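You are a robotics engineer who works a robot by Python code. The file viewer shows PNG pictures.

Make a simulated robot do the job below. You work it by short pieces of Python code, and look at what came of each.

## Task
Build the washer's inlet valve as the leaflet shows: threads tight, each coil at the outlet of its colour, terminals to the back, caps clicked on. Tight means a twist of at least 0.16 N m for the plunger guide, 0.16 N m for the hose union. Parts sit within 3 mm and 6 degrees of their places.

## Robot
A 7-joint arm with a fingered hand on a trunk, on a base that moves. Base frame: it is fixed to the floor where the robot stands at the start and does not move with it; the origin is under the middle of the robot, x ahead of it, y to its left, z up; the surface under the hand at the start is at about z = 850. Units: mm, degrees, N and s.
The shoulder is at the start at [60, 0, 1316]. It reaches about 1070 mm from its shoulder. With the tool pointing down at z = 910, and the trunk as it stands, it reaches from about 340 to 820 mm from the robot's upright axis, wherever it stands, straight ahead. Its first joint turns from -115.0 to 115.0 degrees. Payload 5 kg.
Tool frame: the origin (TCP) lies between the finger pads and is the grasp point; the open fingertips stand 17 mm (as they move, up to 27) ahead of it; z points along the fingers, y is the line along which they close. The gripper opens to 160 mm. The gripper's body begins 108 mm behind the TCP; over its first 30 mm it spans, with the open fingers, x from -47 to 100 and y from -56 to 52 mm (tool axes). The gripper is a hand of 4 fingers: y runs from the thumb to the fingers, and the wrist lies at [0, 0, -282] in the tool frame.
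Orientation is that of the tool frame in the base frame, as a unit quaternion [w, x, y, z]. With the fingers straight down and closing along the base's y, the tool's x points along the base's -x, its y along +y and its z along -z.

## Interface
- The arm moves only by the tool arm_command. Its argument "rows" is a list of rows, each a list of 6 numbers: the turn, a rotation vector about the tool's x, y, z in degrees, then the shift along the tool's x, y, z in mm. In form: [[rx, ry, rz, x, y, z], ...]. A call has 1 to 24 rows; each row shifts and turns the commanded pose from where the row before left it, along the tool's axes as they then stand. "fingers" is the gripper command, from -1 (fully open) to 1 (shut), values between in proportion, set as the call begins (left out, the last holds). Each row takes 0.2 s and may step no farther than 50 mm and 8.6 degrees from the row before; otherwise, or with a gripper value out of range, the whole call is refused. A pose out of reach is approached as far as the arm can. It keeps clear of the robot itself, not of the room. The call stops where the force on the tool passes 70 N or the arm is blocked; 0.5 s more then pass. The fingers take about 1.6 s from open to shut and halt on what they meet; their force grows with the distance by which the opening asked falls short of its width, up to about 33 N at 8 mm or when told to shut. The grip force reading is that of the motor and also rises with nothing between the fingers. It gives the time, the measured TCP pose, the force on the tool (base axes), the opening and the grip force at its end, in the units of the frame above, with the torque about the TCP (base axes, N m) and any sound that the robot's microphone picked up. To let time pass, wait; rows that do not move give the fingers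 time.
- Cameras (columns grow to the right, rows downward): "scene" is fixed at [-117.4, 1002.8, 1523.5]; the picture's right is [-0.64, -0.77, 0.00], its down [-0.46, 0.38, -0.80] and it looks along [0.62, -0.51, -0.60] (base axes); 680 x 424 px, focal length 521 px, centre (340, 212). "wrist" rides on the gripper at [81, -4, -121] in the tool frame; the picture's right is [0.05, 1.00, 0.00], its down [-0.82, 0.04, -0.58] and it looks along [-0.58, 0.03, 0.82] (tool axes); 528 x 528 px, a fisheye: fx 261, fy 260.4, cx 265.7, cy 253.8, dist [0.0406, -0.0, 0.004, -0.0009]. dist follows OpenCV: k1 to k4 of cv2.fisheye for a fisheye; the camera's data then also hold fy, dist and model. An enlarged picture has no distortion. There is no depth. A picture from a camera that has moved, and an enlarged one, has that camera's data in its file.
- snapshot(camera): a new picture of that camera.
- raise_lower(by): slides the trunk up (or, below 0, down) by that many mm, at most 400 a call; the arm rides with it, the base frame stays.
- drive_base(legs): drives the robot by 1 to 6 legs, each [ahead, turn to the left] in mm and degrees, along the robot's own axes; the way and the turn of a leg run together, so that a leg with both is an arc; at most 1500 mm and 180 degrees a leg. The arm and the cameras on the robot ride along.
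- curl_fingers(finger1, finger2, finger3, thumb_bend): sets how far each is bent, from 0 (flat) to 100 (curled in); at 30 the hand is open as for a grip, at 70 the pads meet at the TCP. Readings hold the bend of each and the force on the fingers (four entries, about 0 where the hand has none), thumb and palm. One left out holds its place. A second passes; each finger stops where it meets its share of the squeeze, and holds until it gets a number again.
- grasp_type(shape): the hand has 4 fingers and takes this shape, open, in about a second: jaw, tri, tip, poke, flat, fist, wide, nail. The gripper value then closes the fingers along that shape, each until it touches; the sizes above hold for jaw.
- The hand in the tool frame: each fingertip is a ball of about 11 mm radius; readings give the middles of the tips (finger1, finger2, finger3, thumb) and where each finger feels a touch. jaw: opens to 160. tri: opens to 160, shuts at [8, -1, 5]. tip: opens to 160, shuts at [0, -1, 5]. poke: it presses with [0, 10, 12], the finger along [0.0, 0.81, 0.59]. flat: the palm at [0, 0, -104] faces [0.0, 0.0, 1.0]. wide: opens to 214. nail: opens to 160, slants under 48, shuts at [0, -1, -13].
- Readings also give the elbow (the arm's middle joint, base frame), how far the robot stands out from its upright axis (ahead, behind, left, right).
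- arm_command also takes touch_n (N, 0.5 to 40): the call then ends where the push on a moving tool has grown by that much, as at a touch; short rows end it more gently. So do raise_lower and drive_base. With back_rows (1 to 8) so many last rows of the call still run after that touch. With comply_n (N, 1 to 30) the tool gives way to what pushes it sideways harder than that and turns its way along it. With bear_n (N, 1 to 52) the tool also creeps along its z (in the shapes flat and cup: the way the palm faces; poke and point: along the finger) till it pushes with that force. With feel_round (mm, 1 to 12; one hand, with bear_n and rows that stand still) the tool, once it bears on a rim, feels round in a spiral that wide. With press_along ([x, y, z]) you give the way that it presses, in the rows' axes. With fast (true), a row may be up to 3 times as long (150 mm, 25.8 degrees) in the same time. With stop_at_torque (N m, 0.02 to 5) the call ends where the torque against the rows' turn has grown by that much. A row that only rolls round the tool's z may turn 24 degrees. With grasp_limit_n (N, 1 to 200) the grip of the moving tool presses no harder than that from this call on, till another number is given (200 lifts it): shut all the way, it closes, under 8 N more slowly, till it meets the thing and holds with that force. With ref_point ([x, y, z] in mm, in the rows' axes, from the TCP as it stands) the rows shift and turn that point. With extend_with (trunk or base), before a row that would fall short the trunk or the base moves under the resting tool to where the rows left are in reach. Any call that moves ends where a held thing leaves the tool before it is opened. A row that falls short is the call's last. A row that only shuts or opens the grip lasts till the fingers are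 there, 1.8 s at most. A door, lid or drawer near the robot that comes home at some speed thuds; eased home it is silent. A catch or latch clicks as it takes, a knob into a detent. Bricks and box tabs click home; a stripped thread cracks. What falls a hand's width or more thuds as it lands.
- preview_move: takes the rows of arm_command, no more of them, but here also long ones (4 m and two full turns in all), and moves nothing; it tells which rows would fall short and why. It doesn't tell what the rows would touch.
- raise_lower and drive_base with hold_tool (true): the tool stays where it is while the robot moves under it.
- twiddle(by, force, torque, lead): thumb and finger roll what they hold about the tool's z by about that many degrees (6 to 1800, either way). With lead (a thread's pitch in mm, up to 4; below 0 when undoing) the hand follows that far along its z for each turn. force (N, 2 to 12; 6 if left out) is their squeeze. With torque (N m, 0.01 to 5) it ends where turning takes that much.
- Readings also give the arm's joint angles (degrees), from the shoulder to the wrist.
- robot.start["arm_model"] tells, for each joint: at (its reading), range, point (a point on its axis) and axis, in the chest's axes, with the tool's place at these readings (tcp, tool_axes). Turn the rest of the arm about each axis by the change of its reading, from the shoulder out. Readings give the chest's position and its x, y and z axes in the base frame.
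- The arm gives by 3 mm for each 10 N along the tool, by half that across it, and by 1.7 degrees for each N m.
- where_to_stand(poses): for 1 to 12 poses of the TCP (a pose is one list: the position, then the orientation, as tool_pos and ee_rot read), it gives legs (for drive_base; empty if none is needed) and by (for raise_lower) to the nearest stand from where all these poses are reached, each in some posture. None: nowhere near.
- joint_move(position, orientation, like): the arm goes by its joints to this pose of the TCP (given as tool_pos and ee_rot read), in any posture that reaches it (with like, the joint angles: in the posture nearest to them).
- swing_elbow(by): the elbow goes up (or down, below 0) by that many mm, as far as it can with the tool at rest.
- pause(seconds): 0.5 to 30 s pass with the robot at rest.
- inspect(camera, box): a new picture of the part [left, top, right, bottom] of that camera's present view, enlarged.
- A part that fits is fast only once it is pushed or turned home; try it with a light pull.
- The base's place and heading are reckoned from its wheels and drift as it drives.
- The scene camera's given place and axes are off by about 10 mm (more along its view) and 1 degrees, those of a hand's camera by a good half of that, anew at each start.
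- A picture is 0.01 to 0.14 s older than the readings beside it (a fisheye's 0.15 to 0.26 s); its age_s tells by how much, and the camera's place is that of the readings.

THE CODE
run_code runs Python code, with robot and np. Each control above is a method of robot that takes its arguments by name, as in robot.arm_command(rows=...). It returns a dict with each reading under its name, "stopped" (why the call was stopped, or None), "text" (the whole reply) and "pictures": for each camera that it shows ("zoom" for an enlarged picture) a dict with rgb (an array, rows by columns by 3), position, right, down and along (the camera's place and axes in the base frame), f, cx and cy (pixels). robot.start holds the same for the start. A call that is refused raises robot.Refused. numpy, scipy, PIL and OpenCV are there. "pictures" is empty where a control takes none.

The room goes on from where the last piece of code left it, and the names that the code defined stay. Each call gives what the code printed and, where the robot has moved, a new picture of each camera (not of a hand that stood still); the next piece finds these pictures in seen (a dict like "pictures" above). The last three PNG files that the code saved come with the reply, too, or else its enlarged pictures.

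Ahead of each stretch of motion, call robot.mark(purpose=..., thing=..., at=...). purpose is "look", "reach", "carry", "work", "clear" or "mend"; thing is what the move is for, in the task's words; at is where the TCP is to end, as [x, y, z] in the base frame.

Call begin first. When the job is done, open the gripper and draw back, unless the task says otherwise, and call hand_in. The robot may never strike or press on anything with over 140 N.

Request:
begin()

```text
The code runs in /workdir/runs/start0.
time: 0.0
tool_pos: [361.0, 407.4, 1102.3]
ee_rot: [0.0, 0.001, 1.0, -0.001]
ft_force: [-0.7, 1.1, -0.6]
moment: [-0.03, -0.03, 0.0]
gripper_width: 160.0
finger_force: 0.0
shape: jaw
bend: [30.0, 30.0, 30.0, 30.0]
finger forces: [0.1, 0.0, 0.0, 0.0, 0.1, 0.1]
fingertips: [[30.3, 90.5, 6.3], [0.2, 90.9, 7.1], [-29.5, 90.0, 7.7], [-0.1, -91.7, 4.2]]
joint angles: [-34.9, 28.5, 22.6, 110.1, -28.8, 51.7, -37.7]
elbow: [229.0, 137.8, 1639.1]
trunk travel left (down, up): [-925.0, 65.0]
robot x, y, heading: [-2.2, -1.1, -0.0]
stands out: [429.0, 302.0, 510.0, 345.0]
chest position: [0.7, 0.6, 1314.8]
chest axes: [[1.0, 0.0, 0.0], [0.0, 1.0, -0.0002], [0.0, 0.0002, 1.0]]
at 0 s; pictures: scene, wrist
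```

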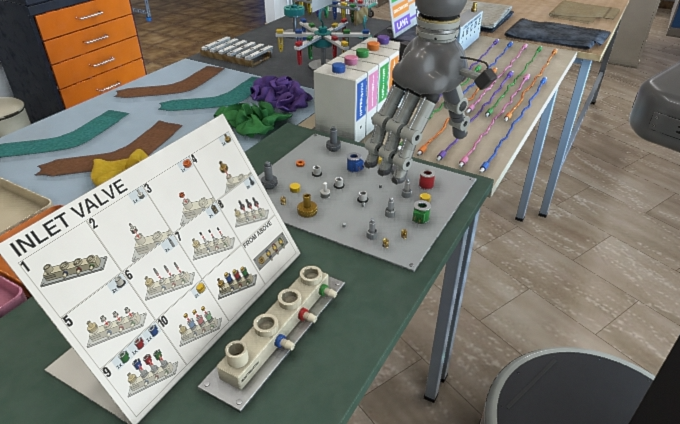

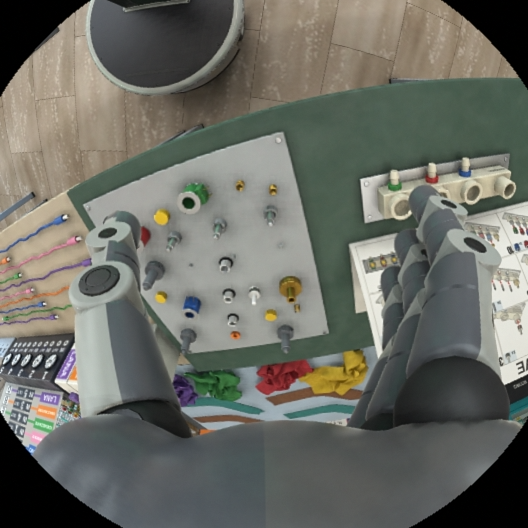

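```python
from PIL import Image
import cv2, json
print({k:v for k,v in robot.start.items() if k not in('pictures','text')})
for k,p in robot.start['pictures'].items():
    print(k,{a:b for a,b in p.items() if a!='rgb'})
def insp(cam,box,name=None):
    r=robot.inspect(camera=cam,box=box)
    p=r['pictures']['zoom']
    if name: Image.fromarray(p['rgb']).save(name)
    return p
p=insp('scene',[0,110,300,424],'a.png'); print(p['rgb'].shape,{a:b for a,b in p.items() if a!='rgb'})
p=insp('scene',[190,250,360,420],'b.png')
p=insp('scene',[250,115,490,275],'c.png')
```

```text
{'stopped': None, 'time': 0.0, 'tool_pos': [361.0, 407.4, 1102.3], 'ee_rot': [0.0, 0.001, 1.0, -0.001], 'ft_force': [-0.7, 1.1, -0.6], 'moment': [-0.03, -0.03, 0.0], 'gripper_width': 160.0, 'finger_force': 0.0, 'shape': 'jaw', 'bend': [30.0, 30.0, 30.0, 30.0], 'finger forces': [0.1, 0.0, 0.0, 0.0, 0.1, 0.1], 'fingertips': [[30.3, 90.5, 6.3], [0.2, 90.9, 7.1], [-29.5, 90.0, 7.7], [-0.1, -91.7, 4.2]], 'joint angles': [-34.9, 28.5, 22.6, 110.1, -28.8, 51.7, -37.7], 'elbow': [229.0, 137.8, 1639.1], 'trunk travel left (down, up)': [-925.0, 65.0], 'robot x, y, heading': [-2.2, -1.1, -0.0], 'stands out': [429.0, 302.0, 510.0, 345.0], 'chest position': [0.7, 0.6, 1314.8], 'chest axes': [[1.0, 0.0, 0.0], [0.0, 1.0, -0.0002], [0.0, 0.0002, 1.0]], 'arm_model': {'at': [-34.87, 28.46, 22.56, 110.09, -28.77, 51.66, -37.71], 'range': [[-112.0, 112.0], [-18.0, 155.0], [-147.0, 147.0], [2.0, 147.0], [-164.0, 164.0], [-164.0, 164.0], [-172.0, 172.0]], 'point': [[60.0, -0.3, -99.9], [60.0, -0.3, 0.1], [105.3, 31.3, 102.1], [228.9, 135.8, 322.8], [285.3, 236.8, 259.6], [361.6, 407.4, 68.4], [361.6, 407.4, -1.6]], 'axis': [[0.0, 0.0002, -1.0], [-0.5717, 0.8205, 0.0001], [0.3909, 0.2722, 0.8793], [-0.8047, 0.5649, 0.1829], [0.2854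, 0.6381, -0.7152], [-0.685, 0.5298, -0.5001], [0.0001, 0.0003, -1.0]], 'slides': [False, False, False, False, False, False, False], 'tcp': [361.7, 407.4, -213.3], 'tool_axes': [[-1.0, 0.0, -0.0001], [0.0, 1.0, 0.0003], [0.0001, 0.0003, -1.0]]}}
scene {'position': array([-117.4, 1002.8, 1523.5]), 'right': array([-0.641 , -0.7675,  0.    ]), 'down': array([-0.458 ,  0.3825, -0.8025]), 'along': array([ 0.6159, -0.5144, -0.5967]), 'f': 521.4, 'cx': 340.0, 'cy': 212.0, 'age_s': 0.108}
wrist {'position': array([ 280.8,  401.7, 1222.4]), 'right': array([-5.310e-02,  9.986e-01,  4.000e-04]), 'down': array([0.815 , 0.0431, 0.5779]), 'along': array([ 0.5771,  0.031 , -0.8161]), 'f': 261.0, 'cx': 265.7, 'cy': 253.8, 'fy': 260.4, 'dist': array([ 0.0406, -0.    ,  0.004 , -0.0009]), 'model': 'fisheye', 'age_s': 0.243}
(424, 680, 3) {'position': array([-117.4, 1002.8, 1523.5]), 'right': array([-0.641 , -0.7675,  0.    ]), 'down': array([-0.458 ,  0.3825, -0.8025]), 'along': array([ 0.6159, -0.5144, -0.5967]), 'f': 704.0, 'cx': 459.1, 'cy': 137.7, 'age_s': 0.108}
at 0 s; pictures: a.png, b.png, c.png
```

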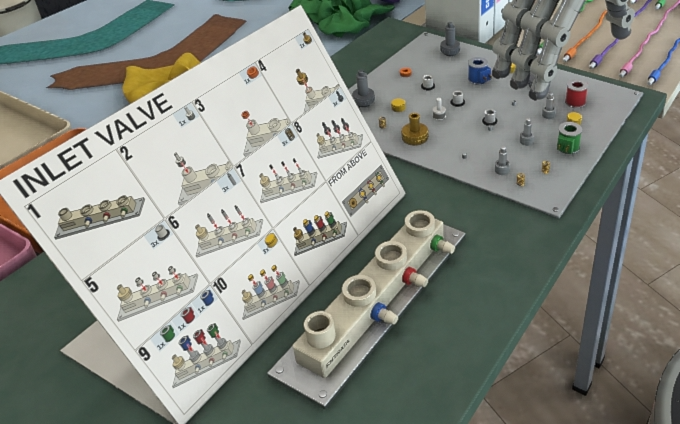

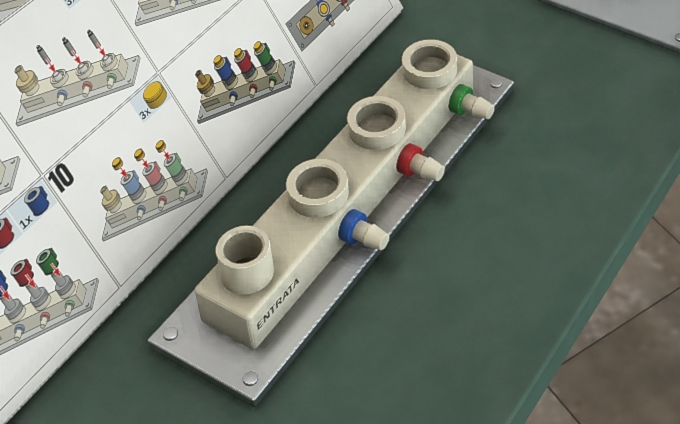

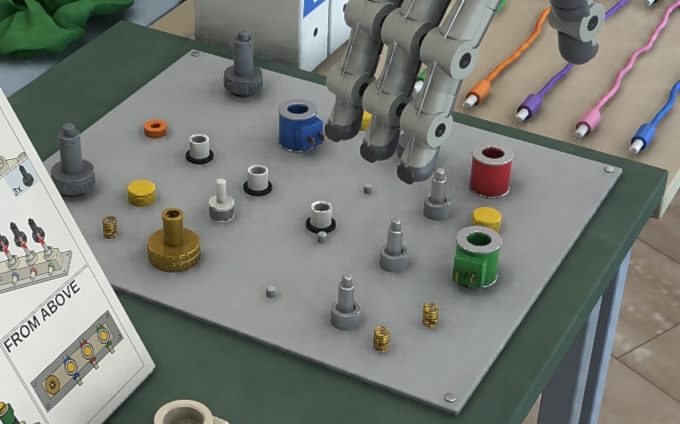

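```python
p=insp('scene',[10,215,130,305],'a.png')
p=insp('scene',[100,180,220,270],'b.png')
p=insp('scene',[160,140,280,230],'c.png')
```

```text
at 0 s; pictures: a.png, b.png, c.png
```

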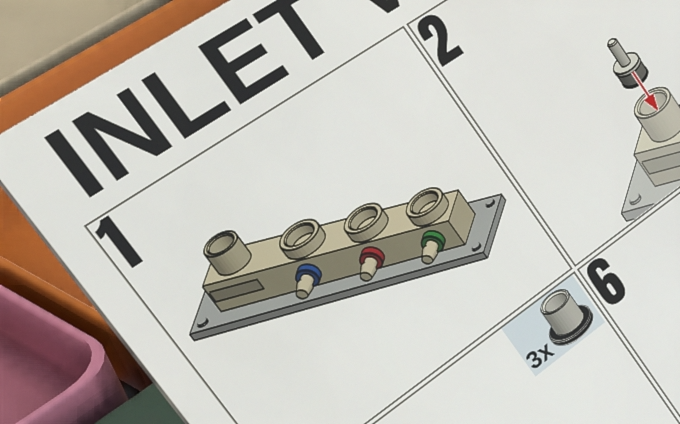

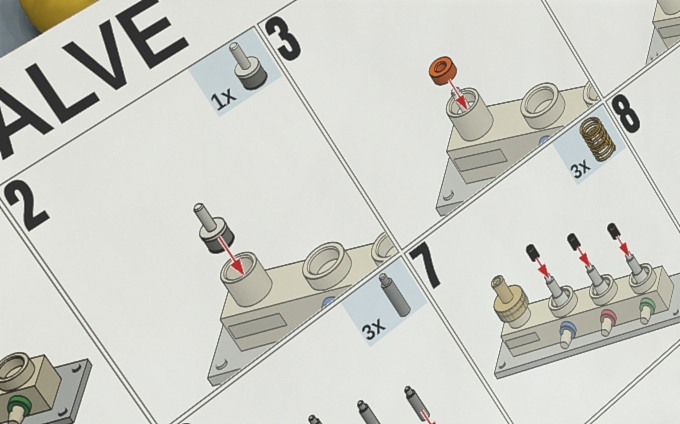

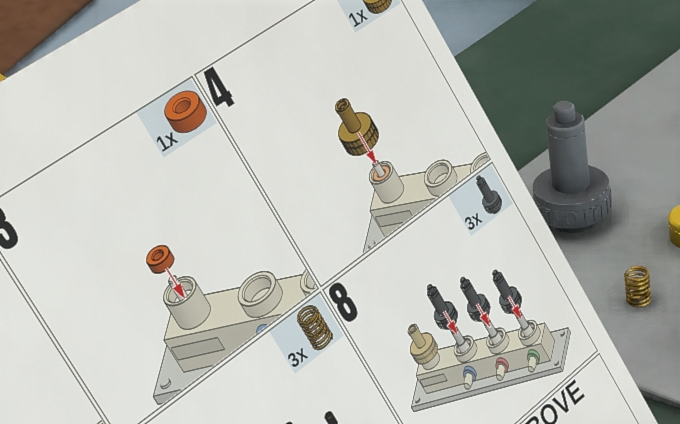

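```python
p=insp('scene',[70,270,200,350],'a.png')
p=insp('scene',[90,320,220,405],'b.png')
p=insp('scene',[185,220,305,310],'c.png')
```

```text
at 0 s; pictures: a.png, b.png, c.png
```

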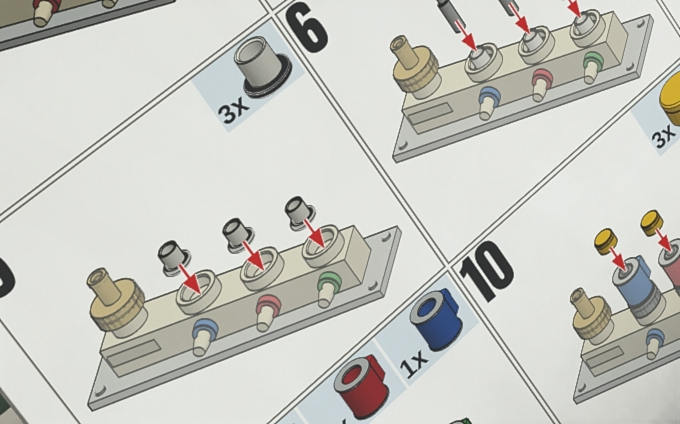

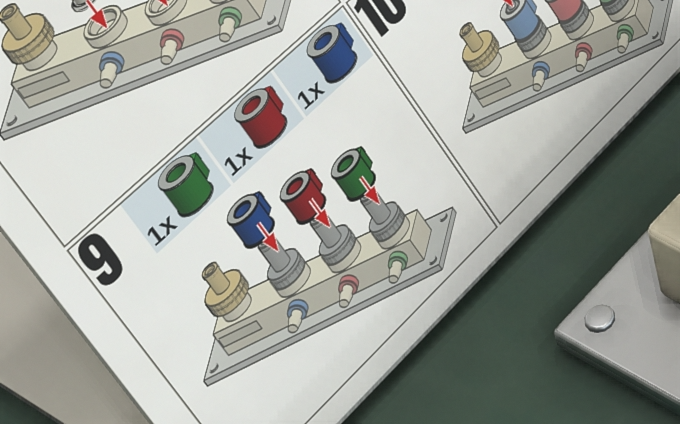

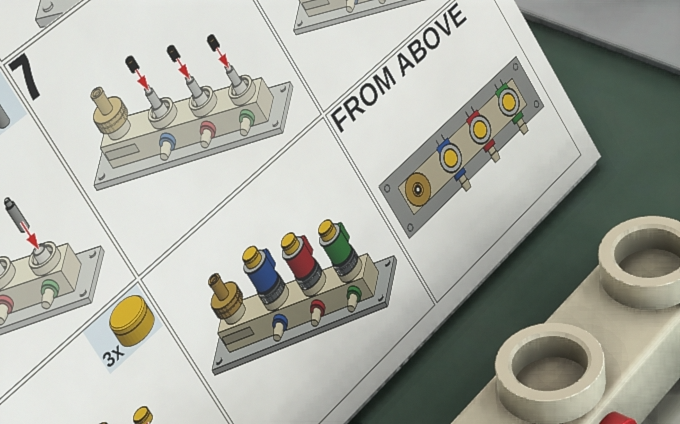

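```python
p=insp('scene',[255,150,365,220],'a.png')
p=insp('scene',[340,190,450,260],'b.png')
p=insp('scene',[320,120,440,200],'c.png')
```

```text
at 0 s; pictures: a.png, b.png, c.png
```

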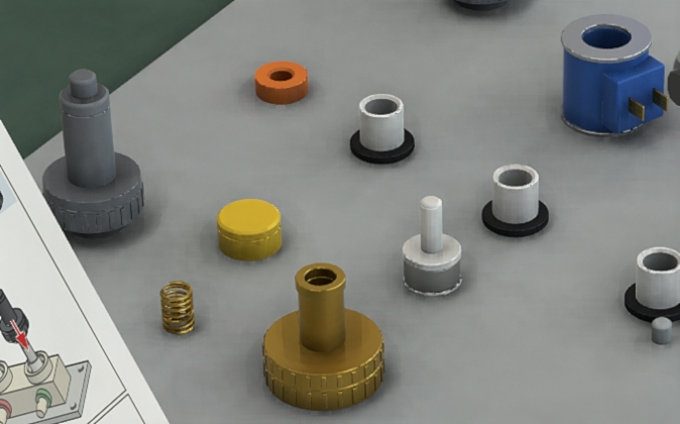

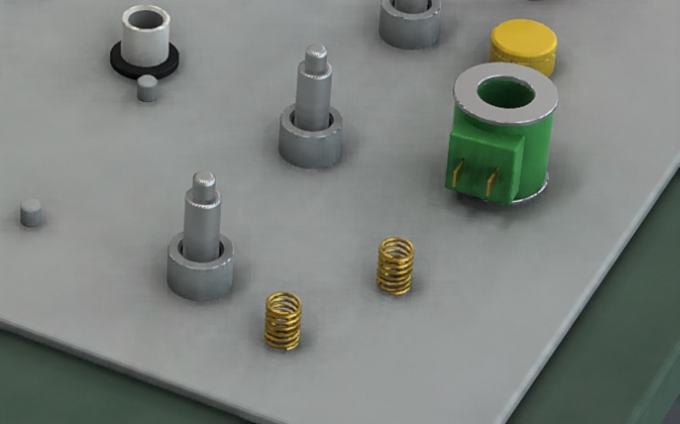

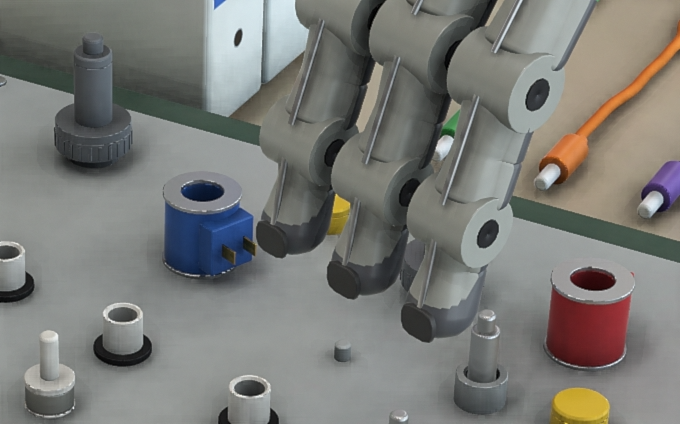

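```python
p=insp('wrist',[120,150,330,360],'a.png');print(p['rgb'].shape,{a:b for a,b in p.items() if a!='rgb'})
p=insp('wrist',[350,110,528,290],'b.png')
p=insp('wrist',[200,240,320,360],'c.png')
```

```text
(528, 528, 3) {'position': array([ 280.8,  401.7, 1222.4]), 'right': array([-5.310e-02,  9.986e-01,  4.000e-04]), 'down': array([0.815 , 0.0431, 0.5779]), 'along': array([ 0.5771,  0.031 , -0.8161]), 'f': 562.5, 'cx': 372.6, 'cy': 260.4, 'age_s': 0.243}
at 0 s; pictures: a.png, b.png, c.png
```

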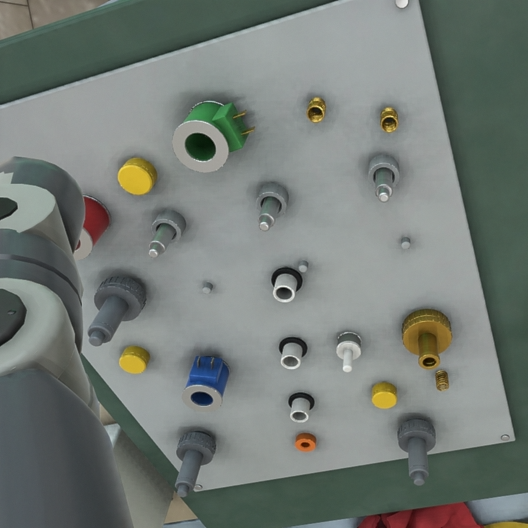

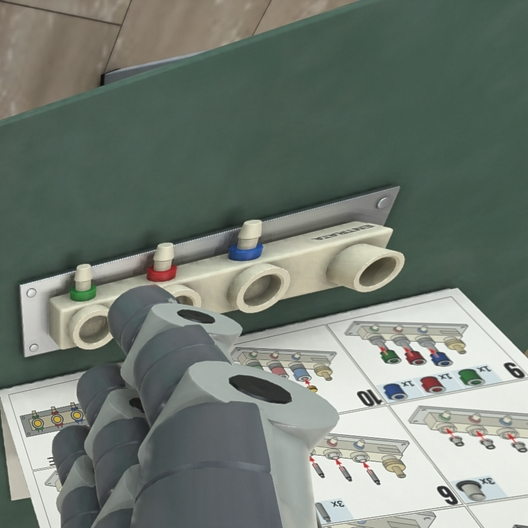

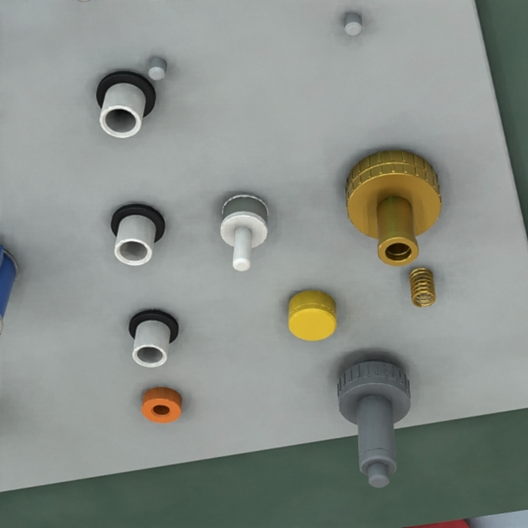

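```python
from scipy.spatial.transform import Rotation as Rot
from scipy.optimize import least_squares
np.set_printoptions(precision=2,suppress=True,linewidth=160)
def camR(p):
    R=np.array([p['right'],p['down'],p['along']],float).T
    u,s,vt=np.linalg.svd(R); return u@vt
def ray(p,u,v):
    if p.get('model')=='fisheye':
        K=np.array([[p['f'],0,p['cx']],[0,p['fy'],p['cy']],[0,0,1.]])
        x,y=cv2.fisheye.undistortPoints(np.array([[[u,v]]],float),K,np.array(p['dist'],float))[0,0]
    else:
        x,y=(u-p['cx'])/p['f'],(v-p['cy'])/p['f']
    d=camR(p)@np.array([x,y,1.]); return np.array(p['position'],float),d/np.linalg.norm(d)
def proj(p,X):
    X=np.atleast_2d(np.array(X,float)); c=(X-p['position'])@camR(p)
    if p.get('model')=='fisheye':
        r=np.hypot(c[:,0],c[:,1]); th=np.arctan2(r,c[:,2]); k=p['dist']
        td=th*(1+k[0]*th**2+k[1]*th**4+k[2]*th**6+k[3]*th**8)
        return np.c_[p['cx']+p['f']*td*c[:,0]/r,p['cy']+p['fy']*td*c[:,1]/r]
    return np.c_[p['cx']+p['f']*c[:,0]/c[:,2],p['cy']+p['f']*c[:,1]/c[:,2]]
def tri(rays):
    A=np.zeros((3,3));b=np.zeros(3)
    for o,d in rays:
        M=np.eye(3)-np.outer(d,d);A+=M;b+=M@o
    X=np.linalg.solve(A,b)
    return X,[np.linalg.norm((np.eye(3)-np.outer(d,d))@(X-o)) for o,d in rays]
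def onz(p,u,v,z):
    o,d=ray(p,u,v); return o+d*(z-o[2])/d[2]
S_tray=insp('scene',[250,115,490,275]); S_body=insp('scene',[190,250,360,420])
W_tray=insp('wrist',[120,150,330,360]); W_body=insp('wrist',[350,110,528,290])
pts={'strainer':((221,180),(347,368)),'ring':((155,125),(305,443)),'union':((173,213),(429,362)),
'dia1':((199,139),(300,414)),'dia2':((257,170),(290,361)),'dia3':((321,206),(283,293)),
'pl1':((347,277),(384,198)),'pl2':((396,221),(264,226)),'pl3':((440,171),(153,253)),
'sp1':((381,329),(390,124)),'sp2':((430,306),(317,113)),'sp3':((110,219),(443,387)),
'g1':((69,127),(419,481)),'g2':((243,33),(182,493)),
'blue':((297,108),(203,398)),'green':((478,239),(200,146)),'cap1':((141,188),(384,397)),'cap2':((487,214),(136,177)),
'rivet1':((450,397),(402,3)),'rivet2':((195,53),(199,487))}
for k,(a,b) in pts.items():
    X,e=tri([ray(S_tray,*a),ray(W_tray,*b)]);print(k,X,np.array(e))
for k,(a,b) in {'inlet':((243,245),(379,271)),'b':((317,179),(263,289)),'g':((429,57),(94,329)),'riv':((250,378),(382,203)),'riv2':((497,84),(31,293))}.items():
    X,e=tri([ray(S_body,*a),ray(W_body,*b)]);print(k,X,np.array(e))
```

```text
strainer [653.4  399.18 872.03] [5.18 5.18]
ring [811.71 355.06 835.33] [5.18 5.18]
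union [628.93 468.87 883.3 ] [3.94 3.94]
dia1 [745.08 352.78 850.37] [5.41 5.41]
dia2 [669.21 345.7  851.46] [5.78 5.78]
dia3 [584.59 344.   856.74] [6.55 6.55]
pl1 [471.03 421.18 887.7 ] [5.17 5.17]
pl2 [501.37 338.11 884.51] [6.56 6.56]
pl3 [532.78 253.91 880.77] [7.51 7.51]
sp1 [428.04 423.56 865.44] [6.3 6.3]
sp2 [423.39 375.47 865.68] [6.92 6.92]
sp3 [689.35 491.25 855.3 ] [3.46 3.46]
g1 [773.25 473.31 899.97] [2.4 2.4]
g2 [832.91 230.44 884.49] [3.44 3.44]
blue [711.28 262.57 863.81] [6.13 6.13]
green [443.88 301.32 882.63] [7.77 7.77]
cap1 [719.88 436.81 845.76] [5.1 5.1]
cap2 [480.32 247.11 862.54] [8.77 8.77]
rivet1 [354.32 426.   852.34] [5.13 5.13]
rivet2 [925.99 220.2  819.33] [4.49 4.49]
inlet [352.86 804.6  912.86] [1.83 1.83]
b [376.43 738.11 899.6 ] [3.12 3.12]
g [422.21 614.59 895.  ] [4.16 4.16]
riv [311.04 832.84 857.85] [1.2 1.2]
riv2 [406.05 566.83 852.02] [3.47 3.47]
at 0 s; pictures: 018_zoom.png, 019_zoom.png, 020_zoom.png
```

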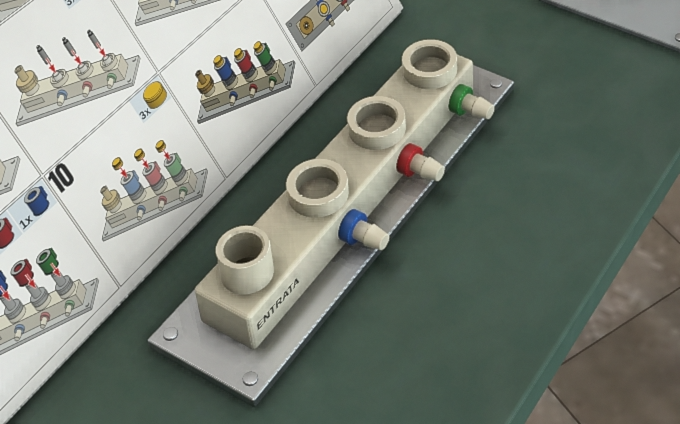

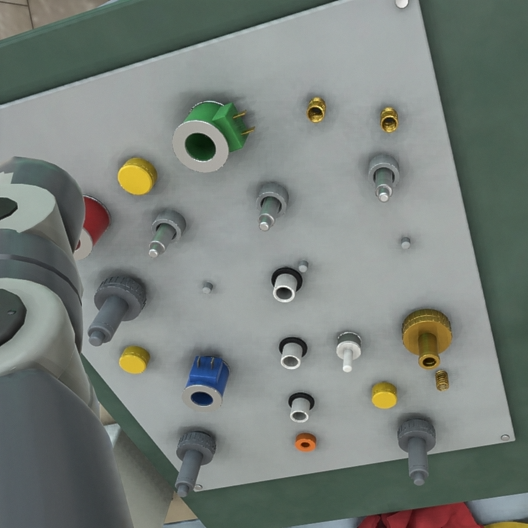

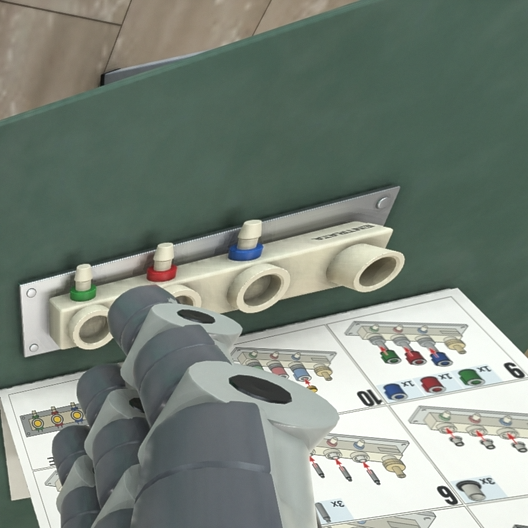

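```python
W0=robot.start['pictures']['wrist'];S0=robot.start['pictures']['scene']
def adj(p,d):
    q=dict(p);R=Rot.from_rotvec(np.radians(d[:3])).as_matrix()@camR(p)
    q['right'],q['down'],q['along']=R[:,0],R[:,1],R[:,2];q['position']=np.array(p['position'])+d[3:6];return q
pb={'inlet':((243,245),(379,271)),'b':((317,179),(263,289)),'g':((429,57),(94,329)),'riv':((250,378),(382,203)),'riv2':((497,84),(31,293))}
names=list(pts)+list(pb)
grp={'dia1':'d','dia2':'d','dia3':'d','pl1':'p','pl2':'p','pl3':'p','sp1':'s','sp2':'s','sp3':'s','g1':'G','g2':'G','blue':'c','green':'c','cap1':'k','cap2':'k','rivet1':'r','rivet2':'r','b':'o','g':'o','riv':'R','riv2':'R'}
gs=sorted(set(grp.get(n,n) for n in names))
def unpack(x):
    Z=dict(zip(gs,x[12:12+len(gs)]));XY=x[12+len(gs):].reshape(-1,2)
    return {n:np.r_[XY[i],Z[grp.get(n,n)]] for i,n in enumerate(names)}
def res(x):
    P=unpack(x);r=[]
    st,sb,wt,wb=adj(S_tray,x[:6]),adj(S_body,x[:6]),adj(W_tray,x[6:12]),adj(W_body,x[6:12])
    for n in pts: r+=list(proj(st,P[n])[0]-pts[n][0])+list(proj(wt,P[n])[0]-pts[n][1])
    for n in pb: r+=list(proj(sb,P[n])[0]-pb[n][0])+list(proj(wb,P[n])[0]-pb[n][1])
    r+=list(x[:3]/.7)+list(x[3:6]/8)+list(x[6:9]/.4)+list(x[9:12]/4)
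    return np.array(r)
x0=np.r_[np.zeros(12),np.ones(len(gs))*870,np.array([onz(W_tray,*pts[n][1],870)[:2] for n in pts]+[onz(W_body,*pb[n][1],870)[:2] for n in pb]).ravel()]
s=least_squares(res,x0);print(s.x[:12],np.sqrt(np.mean(s.fun**2)))
P0=unpack(s.x);cal0=s.x[:12].copy()
for n in names:print(n,P0[n],np.hypot(*P0[n][:2]).round())
W0c=adj(W0,cal0[6:]);S0c=adj(S0,cal0[:6])
print('edge',[onz(W0c,*uv,850) for uv in[(70,190),(200,128),(330,93),(500,79)]])
print('edge s',[onz(S0c,*uv,850) for uv in[(492,180),(345,420)]])
print('leg',[onz(S0c,*uv,0) for uv in[(430,400),(521,220),(543,216)]])
print('leaflet',[onz(S0c,*uv,850) for uv in[(299,254),(137,422)]])
for z in (100,200,300): print('base',z,[onz(W0c,*uv,z) for uv in[(87,25),(160,95),(244,15)]])
Image.fromarray(W0['rgb']).resize((1056,1056),Image.LANCZOS).save('a.png')
Image.fromarray(S0['rgb']).resize((1360,848),Image.LANCZOS).save('b.png')
```

```text
[-0.25 -0.29 -0.86 -2.3   0.52 -4.17 -0.67 -0.42  0.23  0.58 -0.13  1.04] 0.5727015324013109
strainer [635.78 396.13 888.68] 749.0
ring [782.51 355.29 859.26] 859.0
union [614.77 463.12 896.72] 770.0
dia1 [720.55 352.46 871.58] 802.0
dia2 [648.48 345.41 871.58] 735.0
dia3 [571.11 341.69 871.58] 666.0
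pl1 [464.78 415.48 895.13] 623.0
pl2 [492.43 334.74 895.13] 595.0
pl3 [520.44 254.16 895.13] 579.0
sp1 [423.94 417.05 870.3 ] 595.0
sp2 [419.39 369.17 870.3 ] 559.0
sp3 [673.09 484.8  870.3 ] 830.0
g1 [750.86 468.05 916.55] 885.0
g2 [787.61 243.81 916.55] 824.0
blue [683.51 268.28 888.16] 734.0
green [439.04 295.73 888.16] 529.0
cap1 [698.95 432.82 864.98] 822.0
cap2 [477.36 239.16 864.98] 534.0
rivet1 [352.37 418.94 853.73] 547.0
rivet2 [878.62 232.03 853.73] 909.0
inlet [351.98 795.79 912.8 ] 870.0
b [375.15 729.48 900.14] 820.0
g [418.33 606.34 900.14] 737.0
riv [311.06 824.34 856.35] 881.0
riv2 [402.65 558.95 856.35] 689.0
edge [array([431.  ,  53.06, 850.  ]), array([337.95, 308.11, 850.  ]), array([278.47, 483.3 , 850.  ]), array([184.24, 763.17, 850.  ])]
edge s [array([434.17,  51.1 , 850.  ]), array([192.64, 725.06, 850.  ])]
leg [array([460.55, 111.26,   0.  ]), array([ 830.85, -968.22,    0.  ]), array([  779.42, -1077.46,     0.  ])]
leaflet [array([519.05, 559.09, 850.  ]), array([380.51, 947.93, 850.  ])]
base 100 [array([ -63.31, -393.77,  100.  ]), array([301.52, -51.42, 100.  ]), array([-18.91, 289.15, 100.  ])]
base 200 [array([ -32.63, -322.98,  200.  ]), array([299.73, -11.1 , 200.  ]), array([  7.82, 299.16, 200.  ])]
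base 300 [array([  -1.95, -252.18,  300.  ]), array([297.93,  29.22, 300.  ]), array([ 34.55, 309.16, 300.  ])]
at 0 s; pictures: a.png, b.png
```

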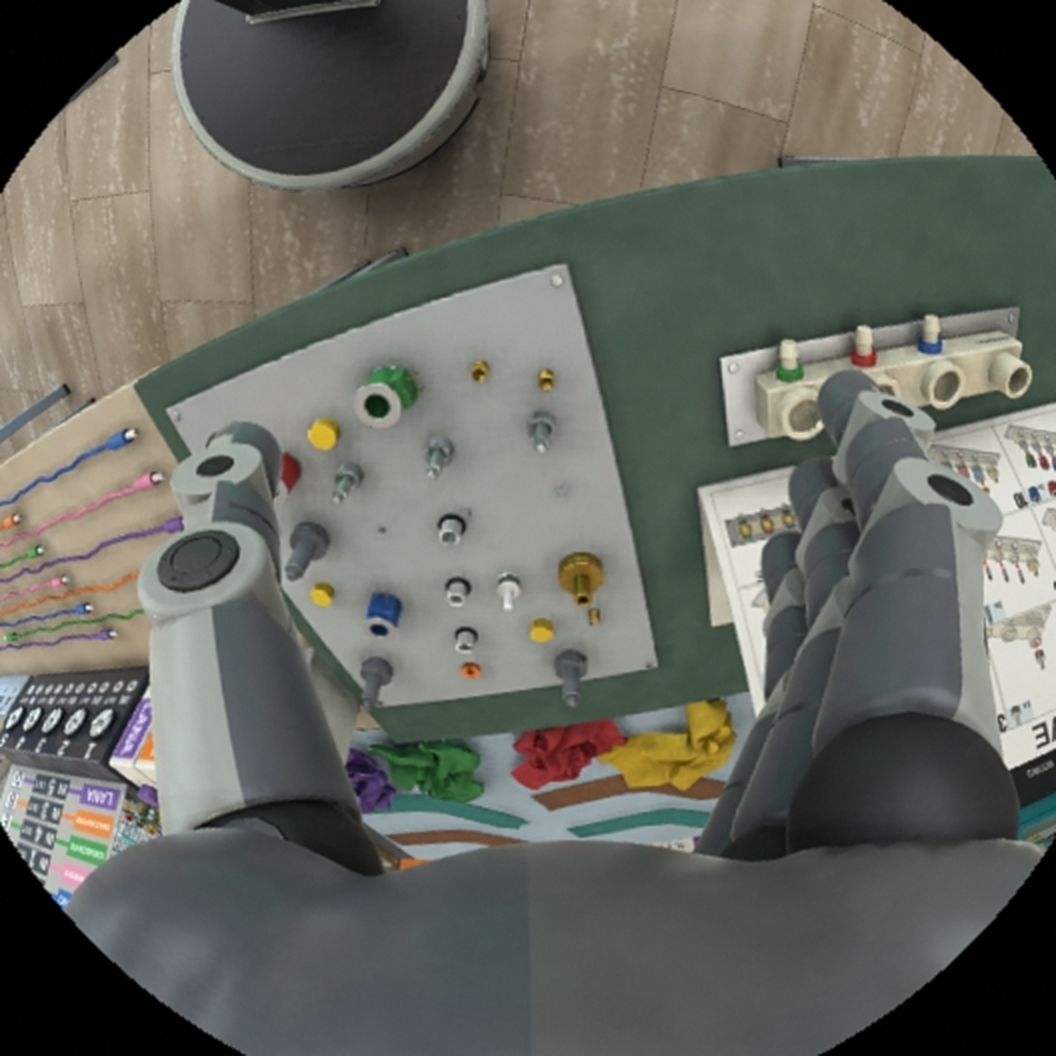

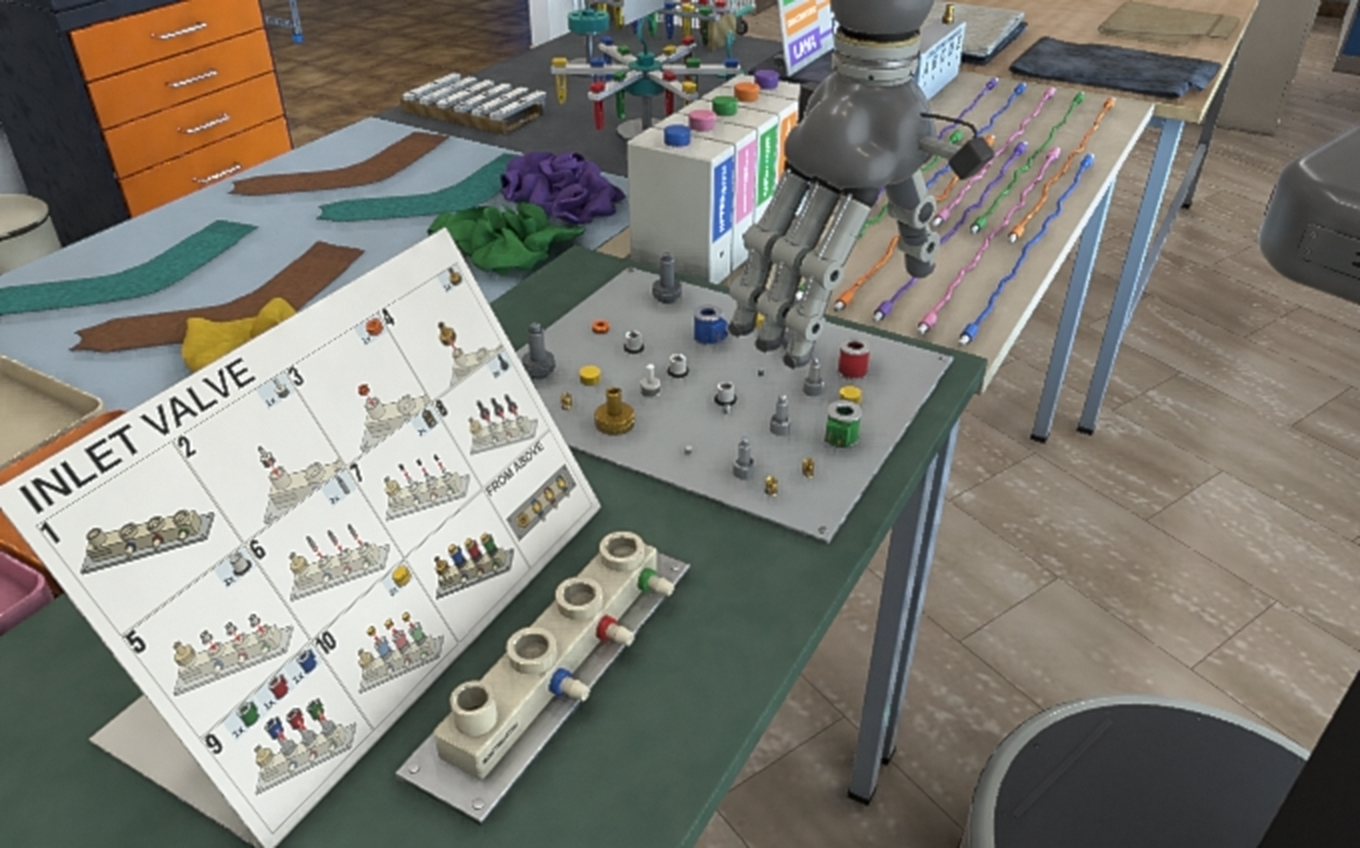

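```python
def Rtool(psi):
    c,s=np.cos(np.radians(psi)),np.sin(np.radians(psi))
    return np.array([[-c,-s,0],[-s,c,0],[0,0,-1.]]).T
def quat(R):
    q=Rot.from_matrix(R).as_quat();return [float(q[3]),float(q[0]),float(q[1]),float(q[2])]
def Rq(q): return Rot.from_quat([q[1],q[2],q[3],q[0]]).as_matrix()
poses=[list(map(float,p))+quat(Rtool(ps)) for p,ps in [((751,468,880),19),((751,468,1000),19),((782,355,865),19),((788,244,880),19),((352,796,920),19),((352,796,1030),19),((439,296,875),19),((520,195,875),19),((419,369,865),19),((352,796,920),100)]]
r=robot.where_to_stand(poses=poses);print(r['text'])
for uv in [(222,115),(0,243)]:
    o,d=ray(S0c,*uv)
    # leaflet top corners: same v as the bottom corners
    ev=np.array([-np.sin(np.radians(19.4)),np.cos(np.radians(19.4)),0]);eu=np.array([ev[1],-ev[0],0])
    b=onz(S0c,*((299,254) if uv[0]>100 else (137,422)),850)
    t=((b-o)@ev)/(d@ev);X=o+t*d;print(X,X@eu,b@eu,b@ev)
print('red',onz(S0c,427,173,888),'body u',P0['b']@eu,P0['g']@eu,P0['inlet']@eu,P0['inlet']@ev,P0['b']@ev,P0['g']@ev)
```

```text
legs: [[0.0, 56.3], [270.4, 0.0], [0.0, -86.3]]
by: 0.0
[ 659.63  608.6  1110.94] 824.3302510892413 675.2865543152246 354.94329032515066
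[ 521.28  997.5  1113.6 ] 823.0110472352602 673.7759159271868 767.7217054987077
red [517.24 193.01 888.  ] body u 596.1565381373805 595.9770289918663 596.3261422959978 633.6950682778446 563.4486249772617 432.9645131673991
at 0 s; pictures: scene, wrist
```

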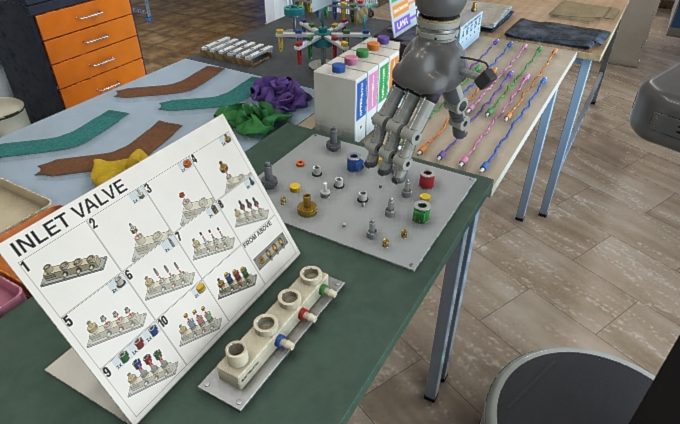

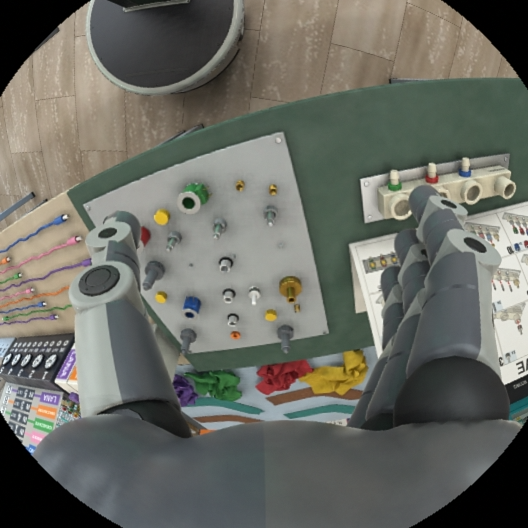

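```python
LOG=[]
def brief(r):
    s=f"t={r['time']} pos={r['tool_pos']} F={r['ft_force']} M={r['moment']} w={r['gripper_width']} ff={r['finger_force']} stop={r['stopped']}"
    return s
def rec(r,tag=''):
    global last
    last=r;LOG.append((tag,r));return r
robot.mark(purpose='reach',thing='strainer (a stand within reach of tray and valve body)',at=[361,407,1102])
r=rec(robot.drive_base(legs=[[0,55],[140,0]],hold_tool=True),'drive');print(r['text'])
```

```text
time: 11.3
tool_pos: [351.7, 408.4, 1102.1]
ee_rot: [0.0, -0.008, 1.0, 0.002]
ft_force: [-0.3, -1.1, 0.0]
moment: [0.03, -0.01, -0.01]
gripper_width: 160.0
finger_force: 0.0
shape: jaw
bend: [30.0, 30.0, 30.0, 30.0]
finger forces: [0.0, 0.0, 0.0, 0.0, 0.0, 0.0]
fingertips: [[30.1, 90.0, 6.2], [-0.3, 90.0, 6.6], [-29.9, 89.7, 5.6], [-0.1, -91.7, 4.2]]
joint angles: [14.2, 9.0, 3.7, 138.0, -10.6, 38.1, -54.7]
elbow: [181.5, 231.8, 1692.7]
trunk travel left (down, up): [-925.0, 65.0]
robot x, y, heading: [72.2, 110.9, 55.7]
stands out: [509.0, 302.0, 345.0, 345.0]
chest position: [74.8, 112.0, 1315.3]
chest axes: [[0.5601, 0.8284, 0.0004], [-0.8284, 0.5601, 0.0], [-0.0002, -0.0003, 1.0]]
at 11 s; pictures: scene, wrist
```

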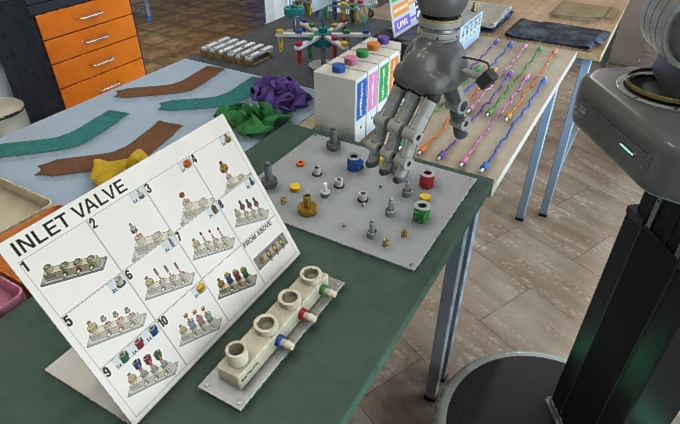

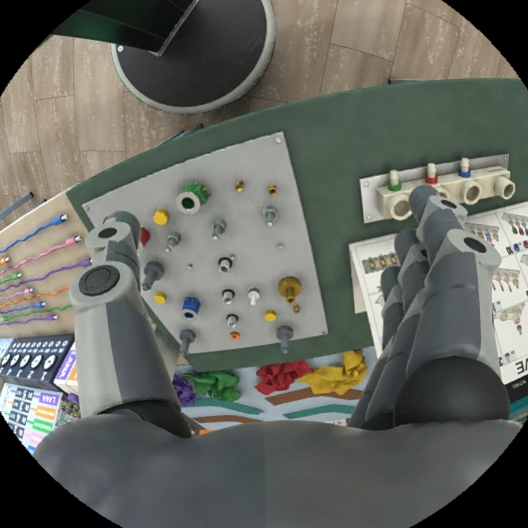

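```python
def T(R,p):
    M=np.eye(4);M[:3,:3]=R;M[:3,3]=p;return M
def Tcam(p): return T(camR(p),p['position'])
def Ttool(r): return T(Rq(r['ee_rot']),r['tool_pos'])
W1=seen['wrist'];print({a:b for a,b in W1.items() if a!='rgb'});print({a:b for a,b in seen['scene'].items() if a!='rgb'})
print(np.linalg.inv(Ttool(robot.start))@Tcam(W0));print(np.linalg.inv(Ttool(last))@Tcam(W1))
D=Tcam(W1)@np.linalg.inv(Tcam(W0));print(D,Rot.from_matrix(D[:3,:3]).as_rotvec(degrees=True))
P1={n:(D@np.r_[p,1])[:3] for n,p in P0.items()}
def szoom(X,half=36,name=None,cam=None):
    u,v=proj(S0c,X)[0];return insp('scene',[u-half*1.6,v-half,u+half*1.6,v+half],name)
Z={}
Z['inlet']=szoom(P0['inlet']+[0,0,-15],35,'a.png')
Z['sock']=szoom((P0['b']+P0['g'])/2+[0,0,-5],45,'b.png')
p=insp('wrist',[225,160,305,240],'c.png')
```

```text
{'position': array([ 273.1,  399.8, 1222.7]), 'right': array([-0.07,  1.  ,  0.  ]), 'down': array([0.81, 0.05, 0.58]), 'along': array([ 0.58,  0.04, -0.82]), 'f': 261.0, 'cx': 265.7, 'cy': 253.8, 'fy': 260.4, 'dist': array([ 0.04, -0.  ,  0.  , -0.  ]), 'model': 'fisheye', 'age_s': 0.232}
{'position': array([-117.4, 1002.8, 1523.5]), 'right': array([-0.64, -0.77,  0.  ]), 'down': array([-0.46,  0.38, -0.8 ]), 'along': array([ 0.62, -0.51, -0.6 ]), 'f': 521.4, 'cx': 340.0, 'cy': 212.0, 'age_s': 0.098}
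[[   0.06   -0.81   -0.58   80.19]
 [   1.      0.04    0.03   -6.1 ]
 [  -0.     -0.58    0.82 -120.09]
 [   0.      0.      0.      1.  ]]
[[   0.05   -0.82   -0.58   78.72]
 [   1.      0.04    0.03   -6.86]
 [  -0.     -0.58    0.82 -120.63]
 [   0.      0.      0.      1.  ]]
[[ 1.   -0.02  0.   -2.79]
 [ 0.02  1.   -0.   -1.84]
 [-0.    0.    1.   -0.84]
 [ 0.    0.    0.    1.  ]] [0.22 0.08 0.95]
at 11 s; pictures: a.png, b.png, c.png
```

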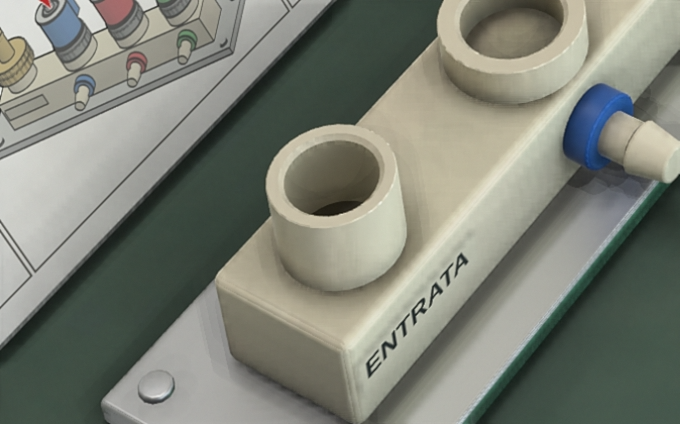

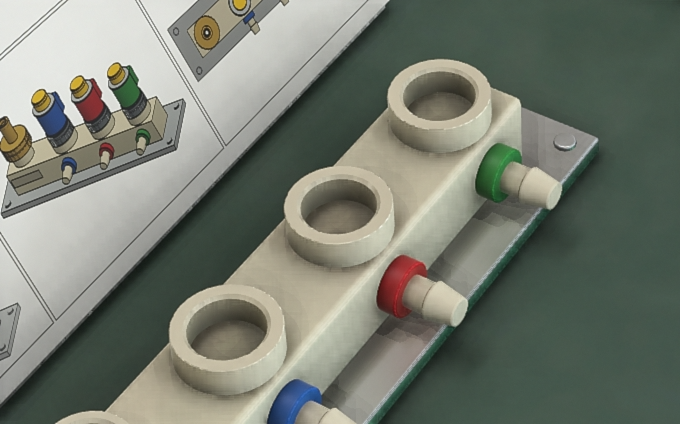

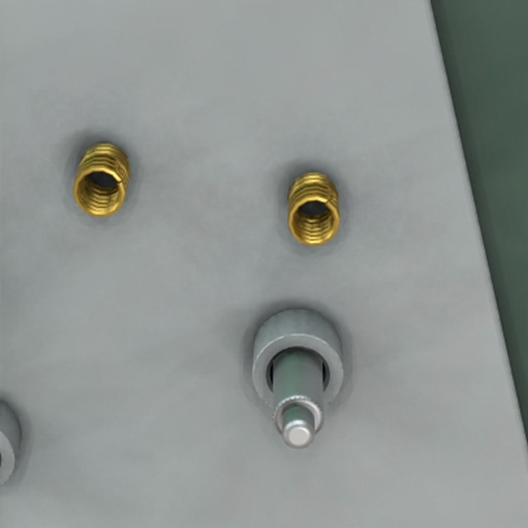

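```python
from PIL import ImageDraw
def sample(p,X):
    sh=X.shape[:-1];uv=proj(p,X.reshape(-1,3)).astype(np.float32).reshape(*sh,2)
    return cv2.remap(p['rgb'],uv[...,0]-PIX,uv[...,1]-PIX,cv2.INTER_CUBIC)
PIX=0.0
def side(p,xy,z0,z1,hw,s=8,lab=''):
    d=np.array(xy[:2])-p['position'][:2];d/=np.linalg.norm(d);e=np.array([d[1],-d[0],0])
    a=np.arange(-hw*s,hw*s+1)/s;z=np.arange(z1*s,z0*s-1,-1)/s
    X=np.r_[xy[:2],0]+a[None,:,None]*e+z[:,None,None]*np.array([0,0,1.])
    im=Image.fromarray(sample(p,X));dr=ImageDraw.Draw(im)
    for zz in range(int(np.ceil(z0/5)*5),int(z1)+1,5):
        y=(z1-zz)*s;dr.line([0,y,8 if zz%10 else 14,y],fill=(255,0,0));dr.line([hw*s-2,y,hw*s+2,y],fill=(255,0,0))
        if zz%10==0: dr.text((15,y-5),str(zz),fill=(255,0,0))
    for aa in range(-(hw//5)*5,hw+1,5):
        x=(aa+hw)*s;dr.line([x,im.size[1]-(12 if aa%10==0 else 7),x,im.size[1]],fill=(255,0,0))
        for zz in range(int(np.ceil(z0/5)*5),int(z1)+1,5): dr.point([x,(z1-zz)*s],fill=(255,0,0))
    dr.text((40,2),lab,fill=(255,255,0))
    return np.array(im)
def szc(X,half=35):
    return adj(szoom(X,half),cal0[:6])
ims=[]
for n in ['strainer','ring','union','dia2']:
    p=szc(P0[n]*[1,1,0]+[0,0,875]);Z[n]=p;ims.append(side(p,P0[n],835,915,24,7,n))
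Image.fromarray(np.hstack(ims)).save('a.png')
ims=[]
for n in ['pl1','sp1','g2','green']:
    p=szc(P0[n]*[1,1,0]+[0,0,880]);Z[n]=p;ims.append(side(p,P0[n],835,925,24,7,n))
Image.fromarray(np.hstack(ims)).save('b.png')
ims=[]
for n in ['cap1','inlet','b','g']:
    p=szc(P0[n]*[1,1,0]+[0,0,885]);Z[n]=p;ims.append(side(p,P0[n],845,935,24,7,n))
Image.fromarray(np.hstack(ims)).save('c.png')
```

```text
at 11 s; pictures: a.png, b.png, c.png
```

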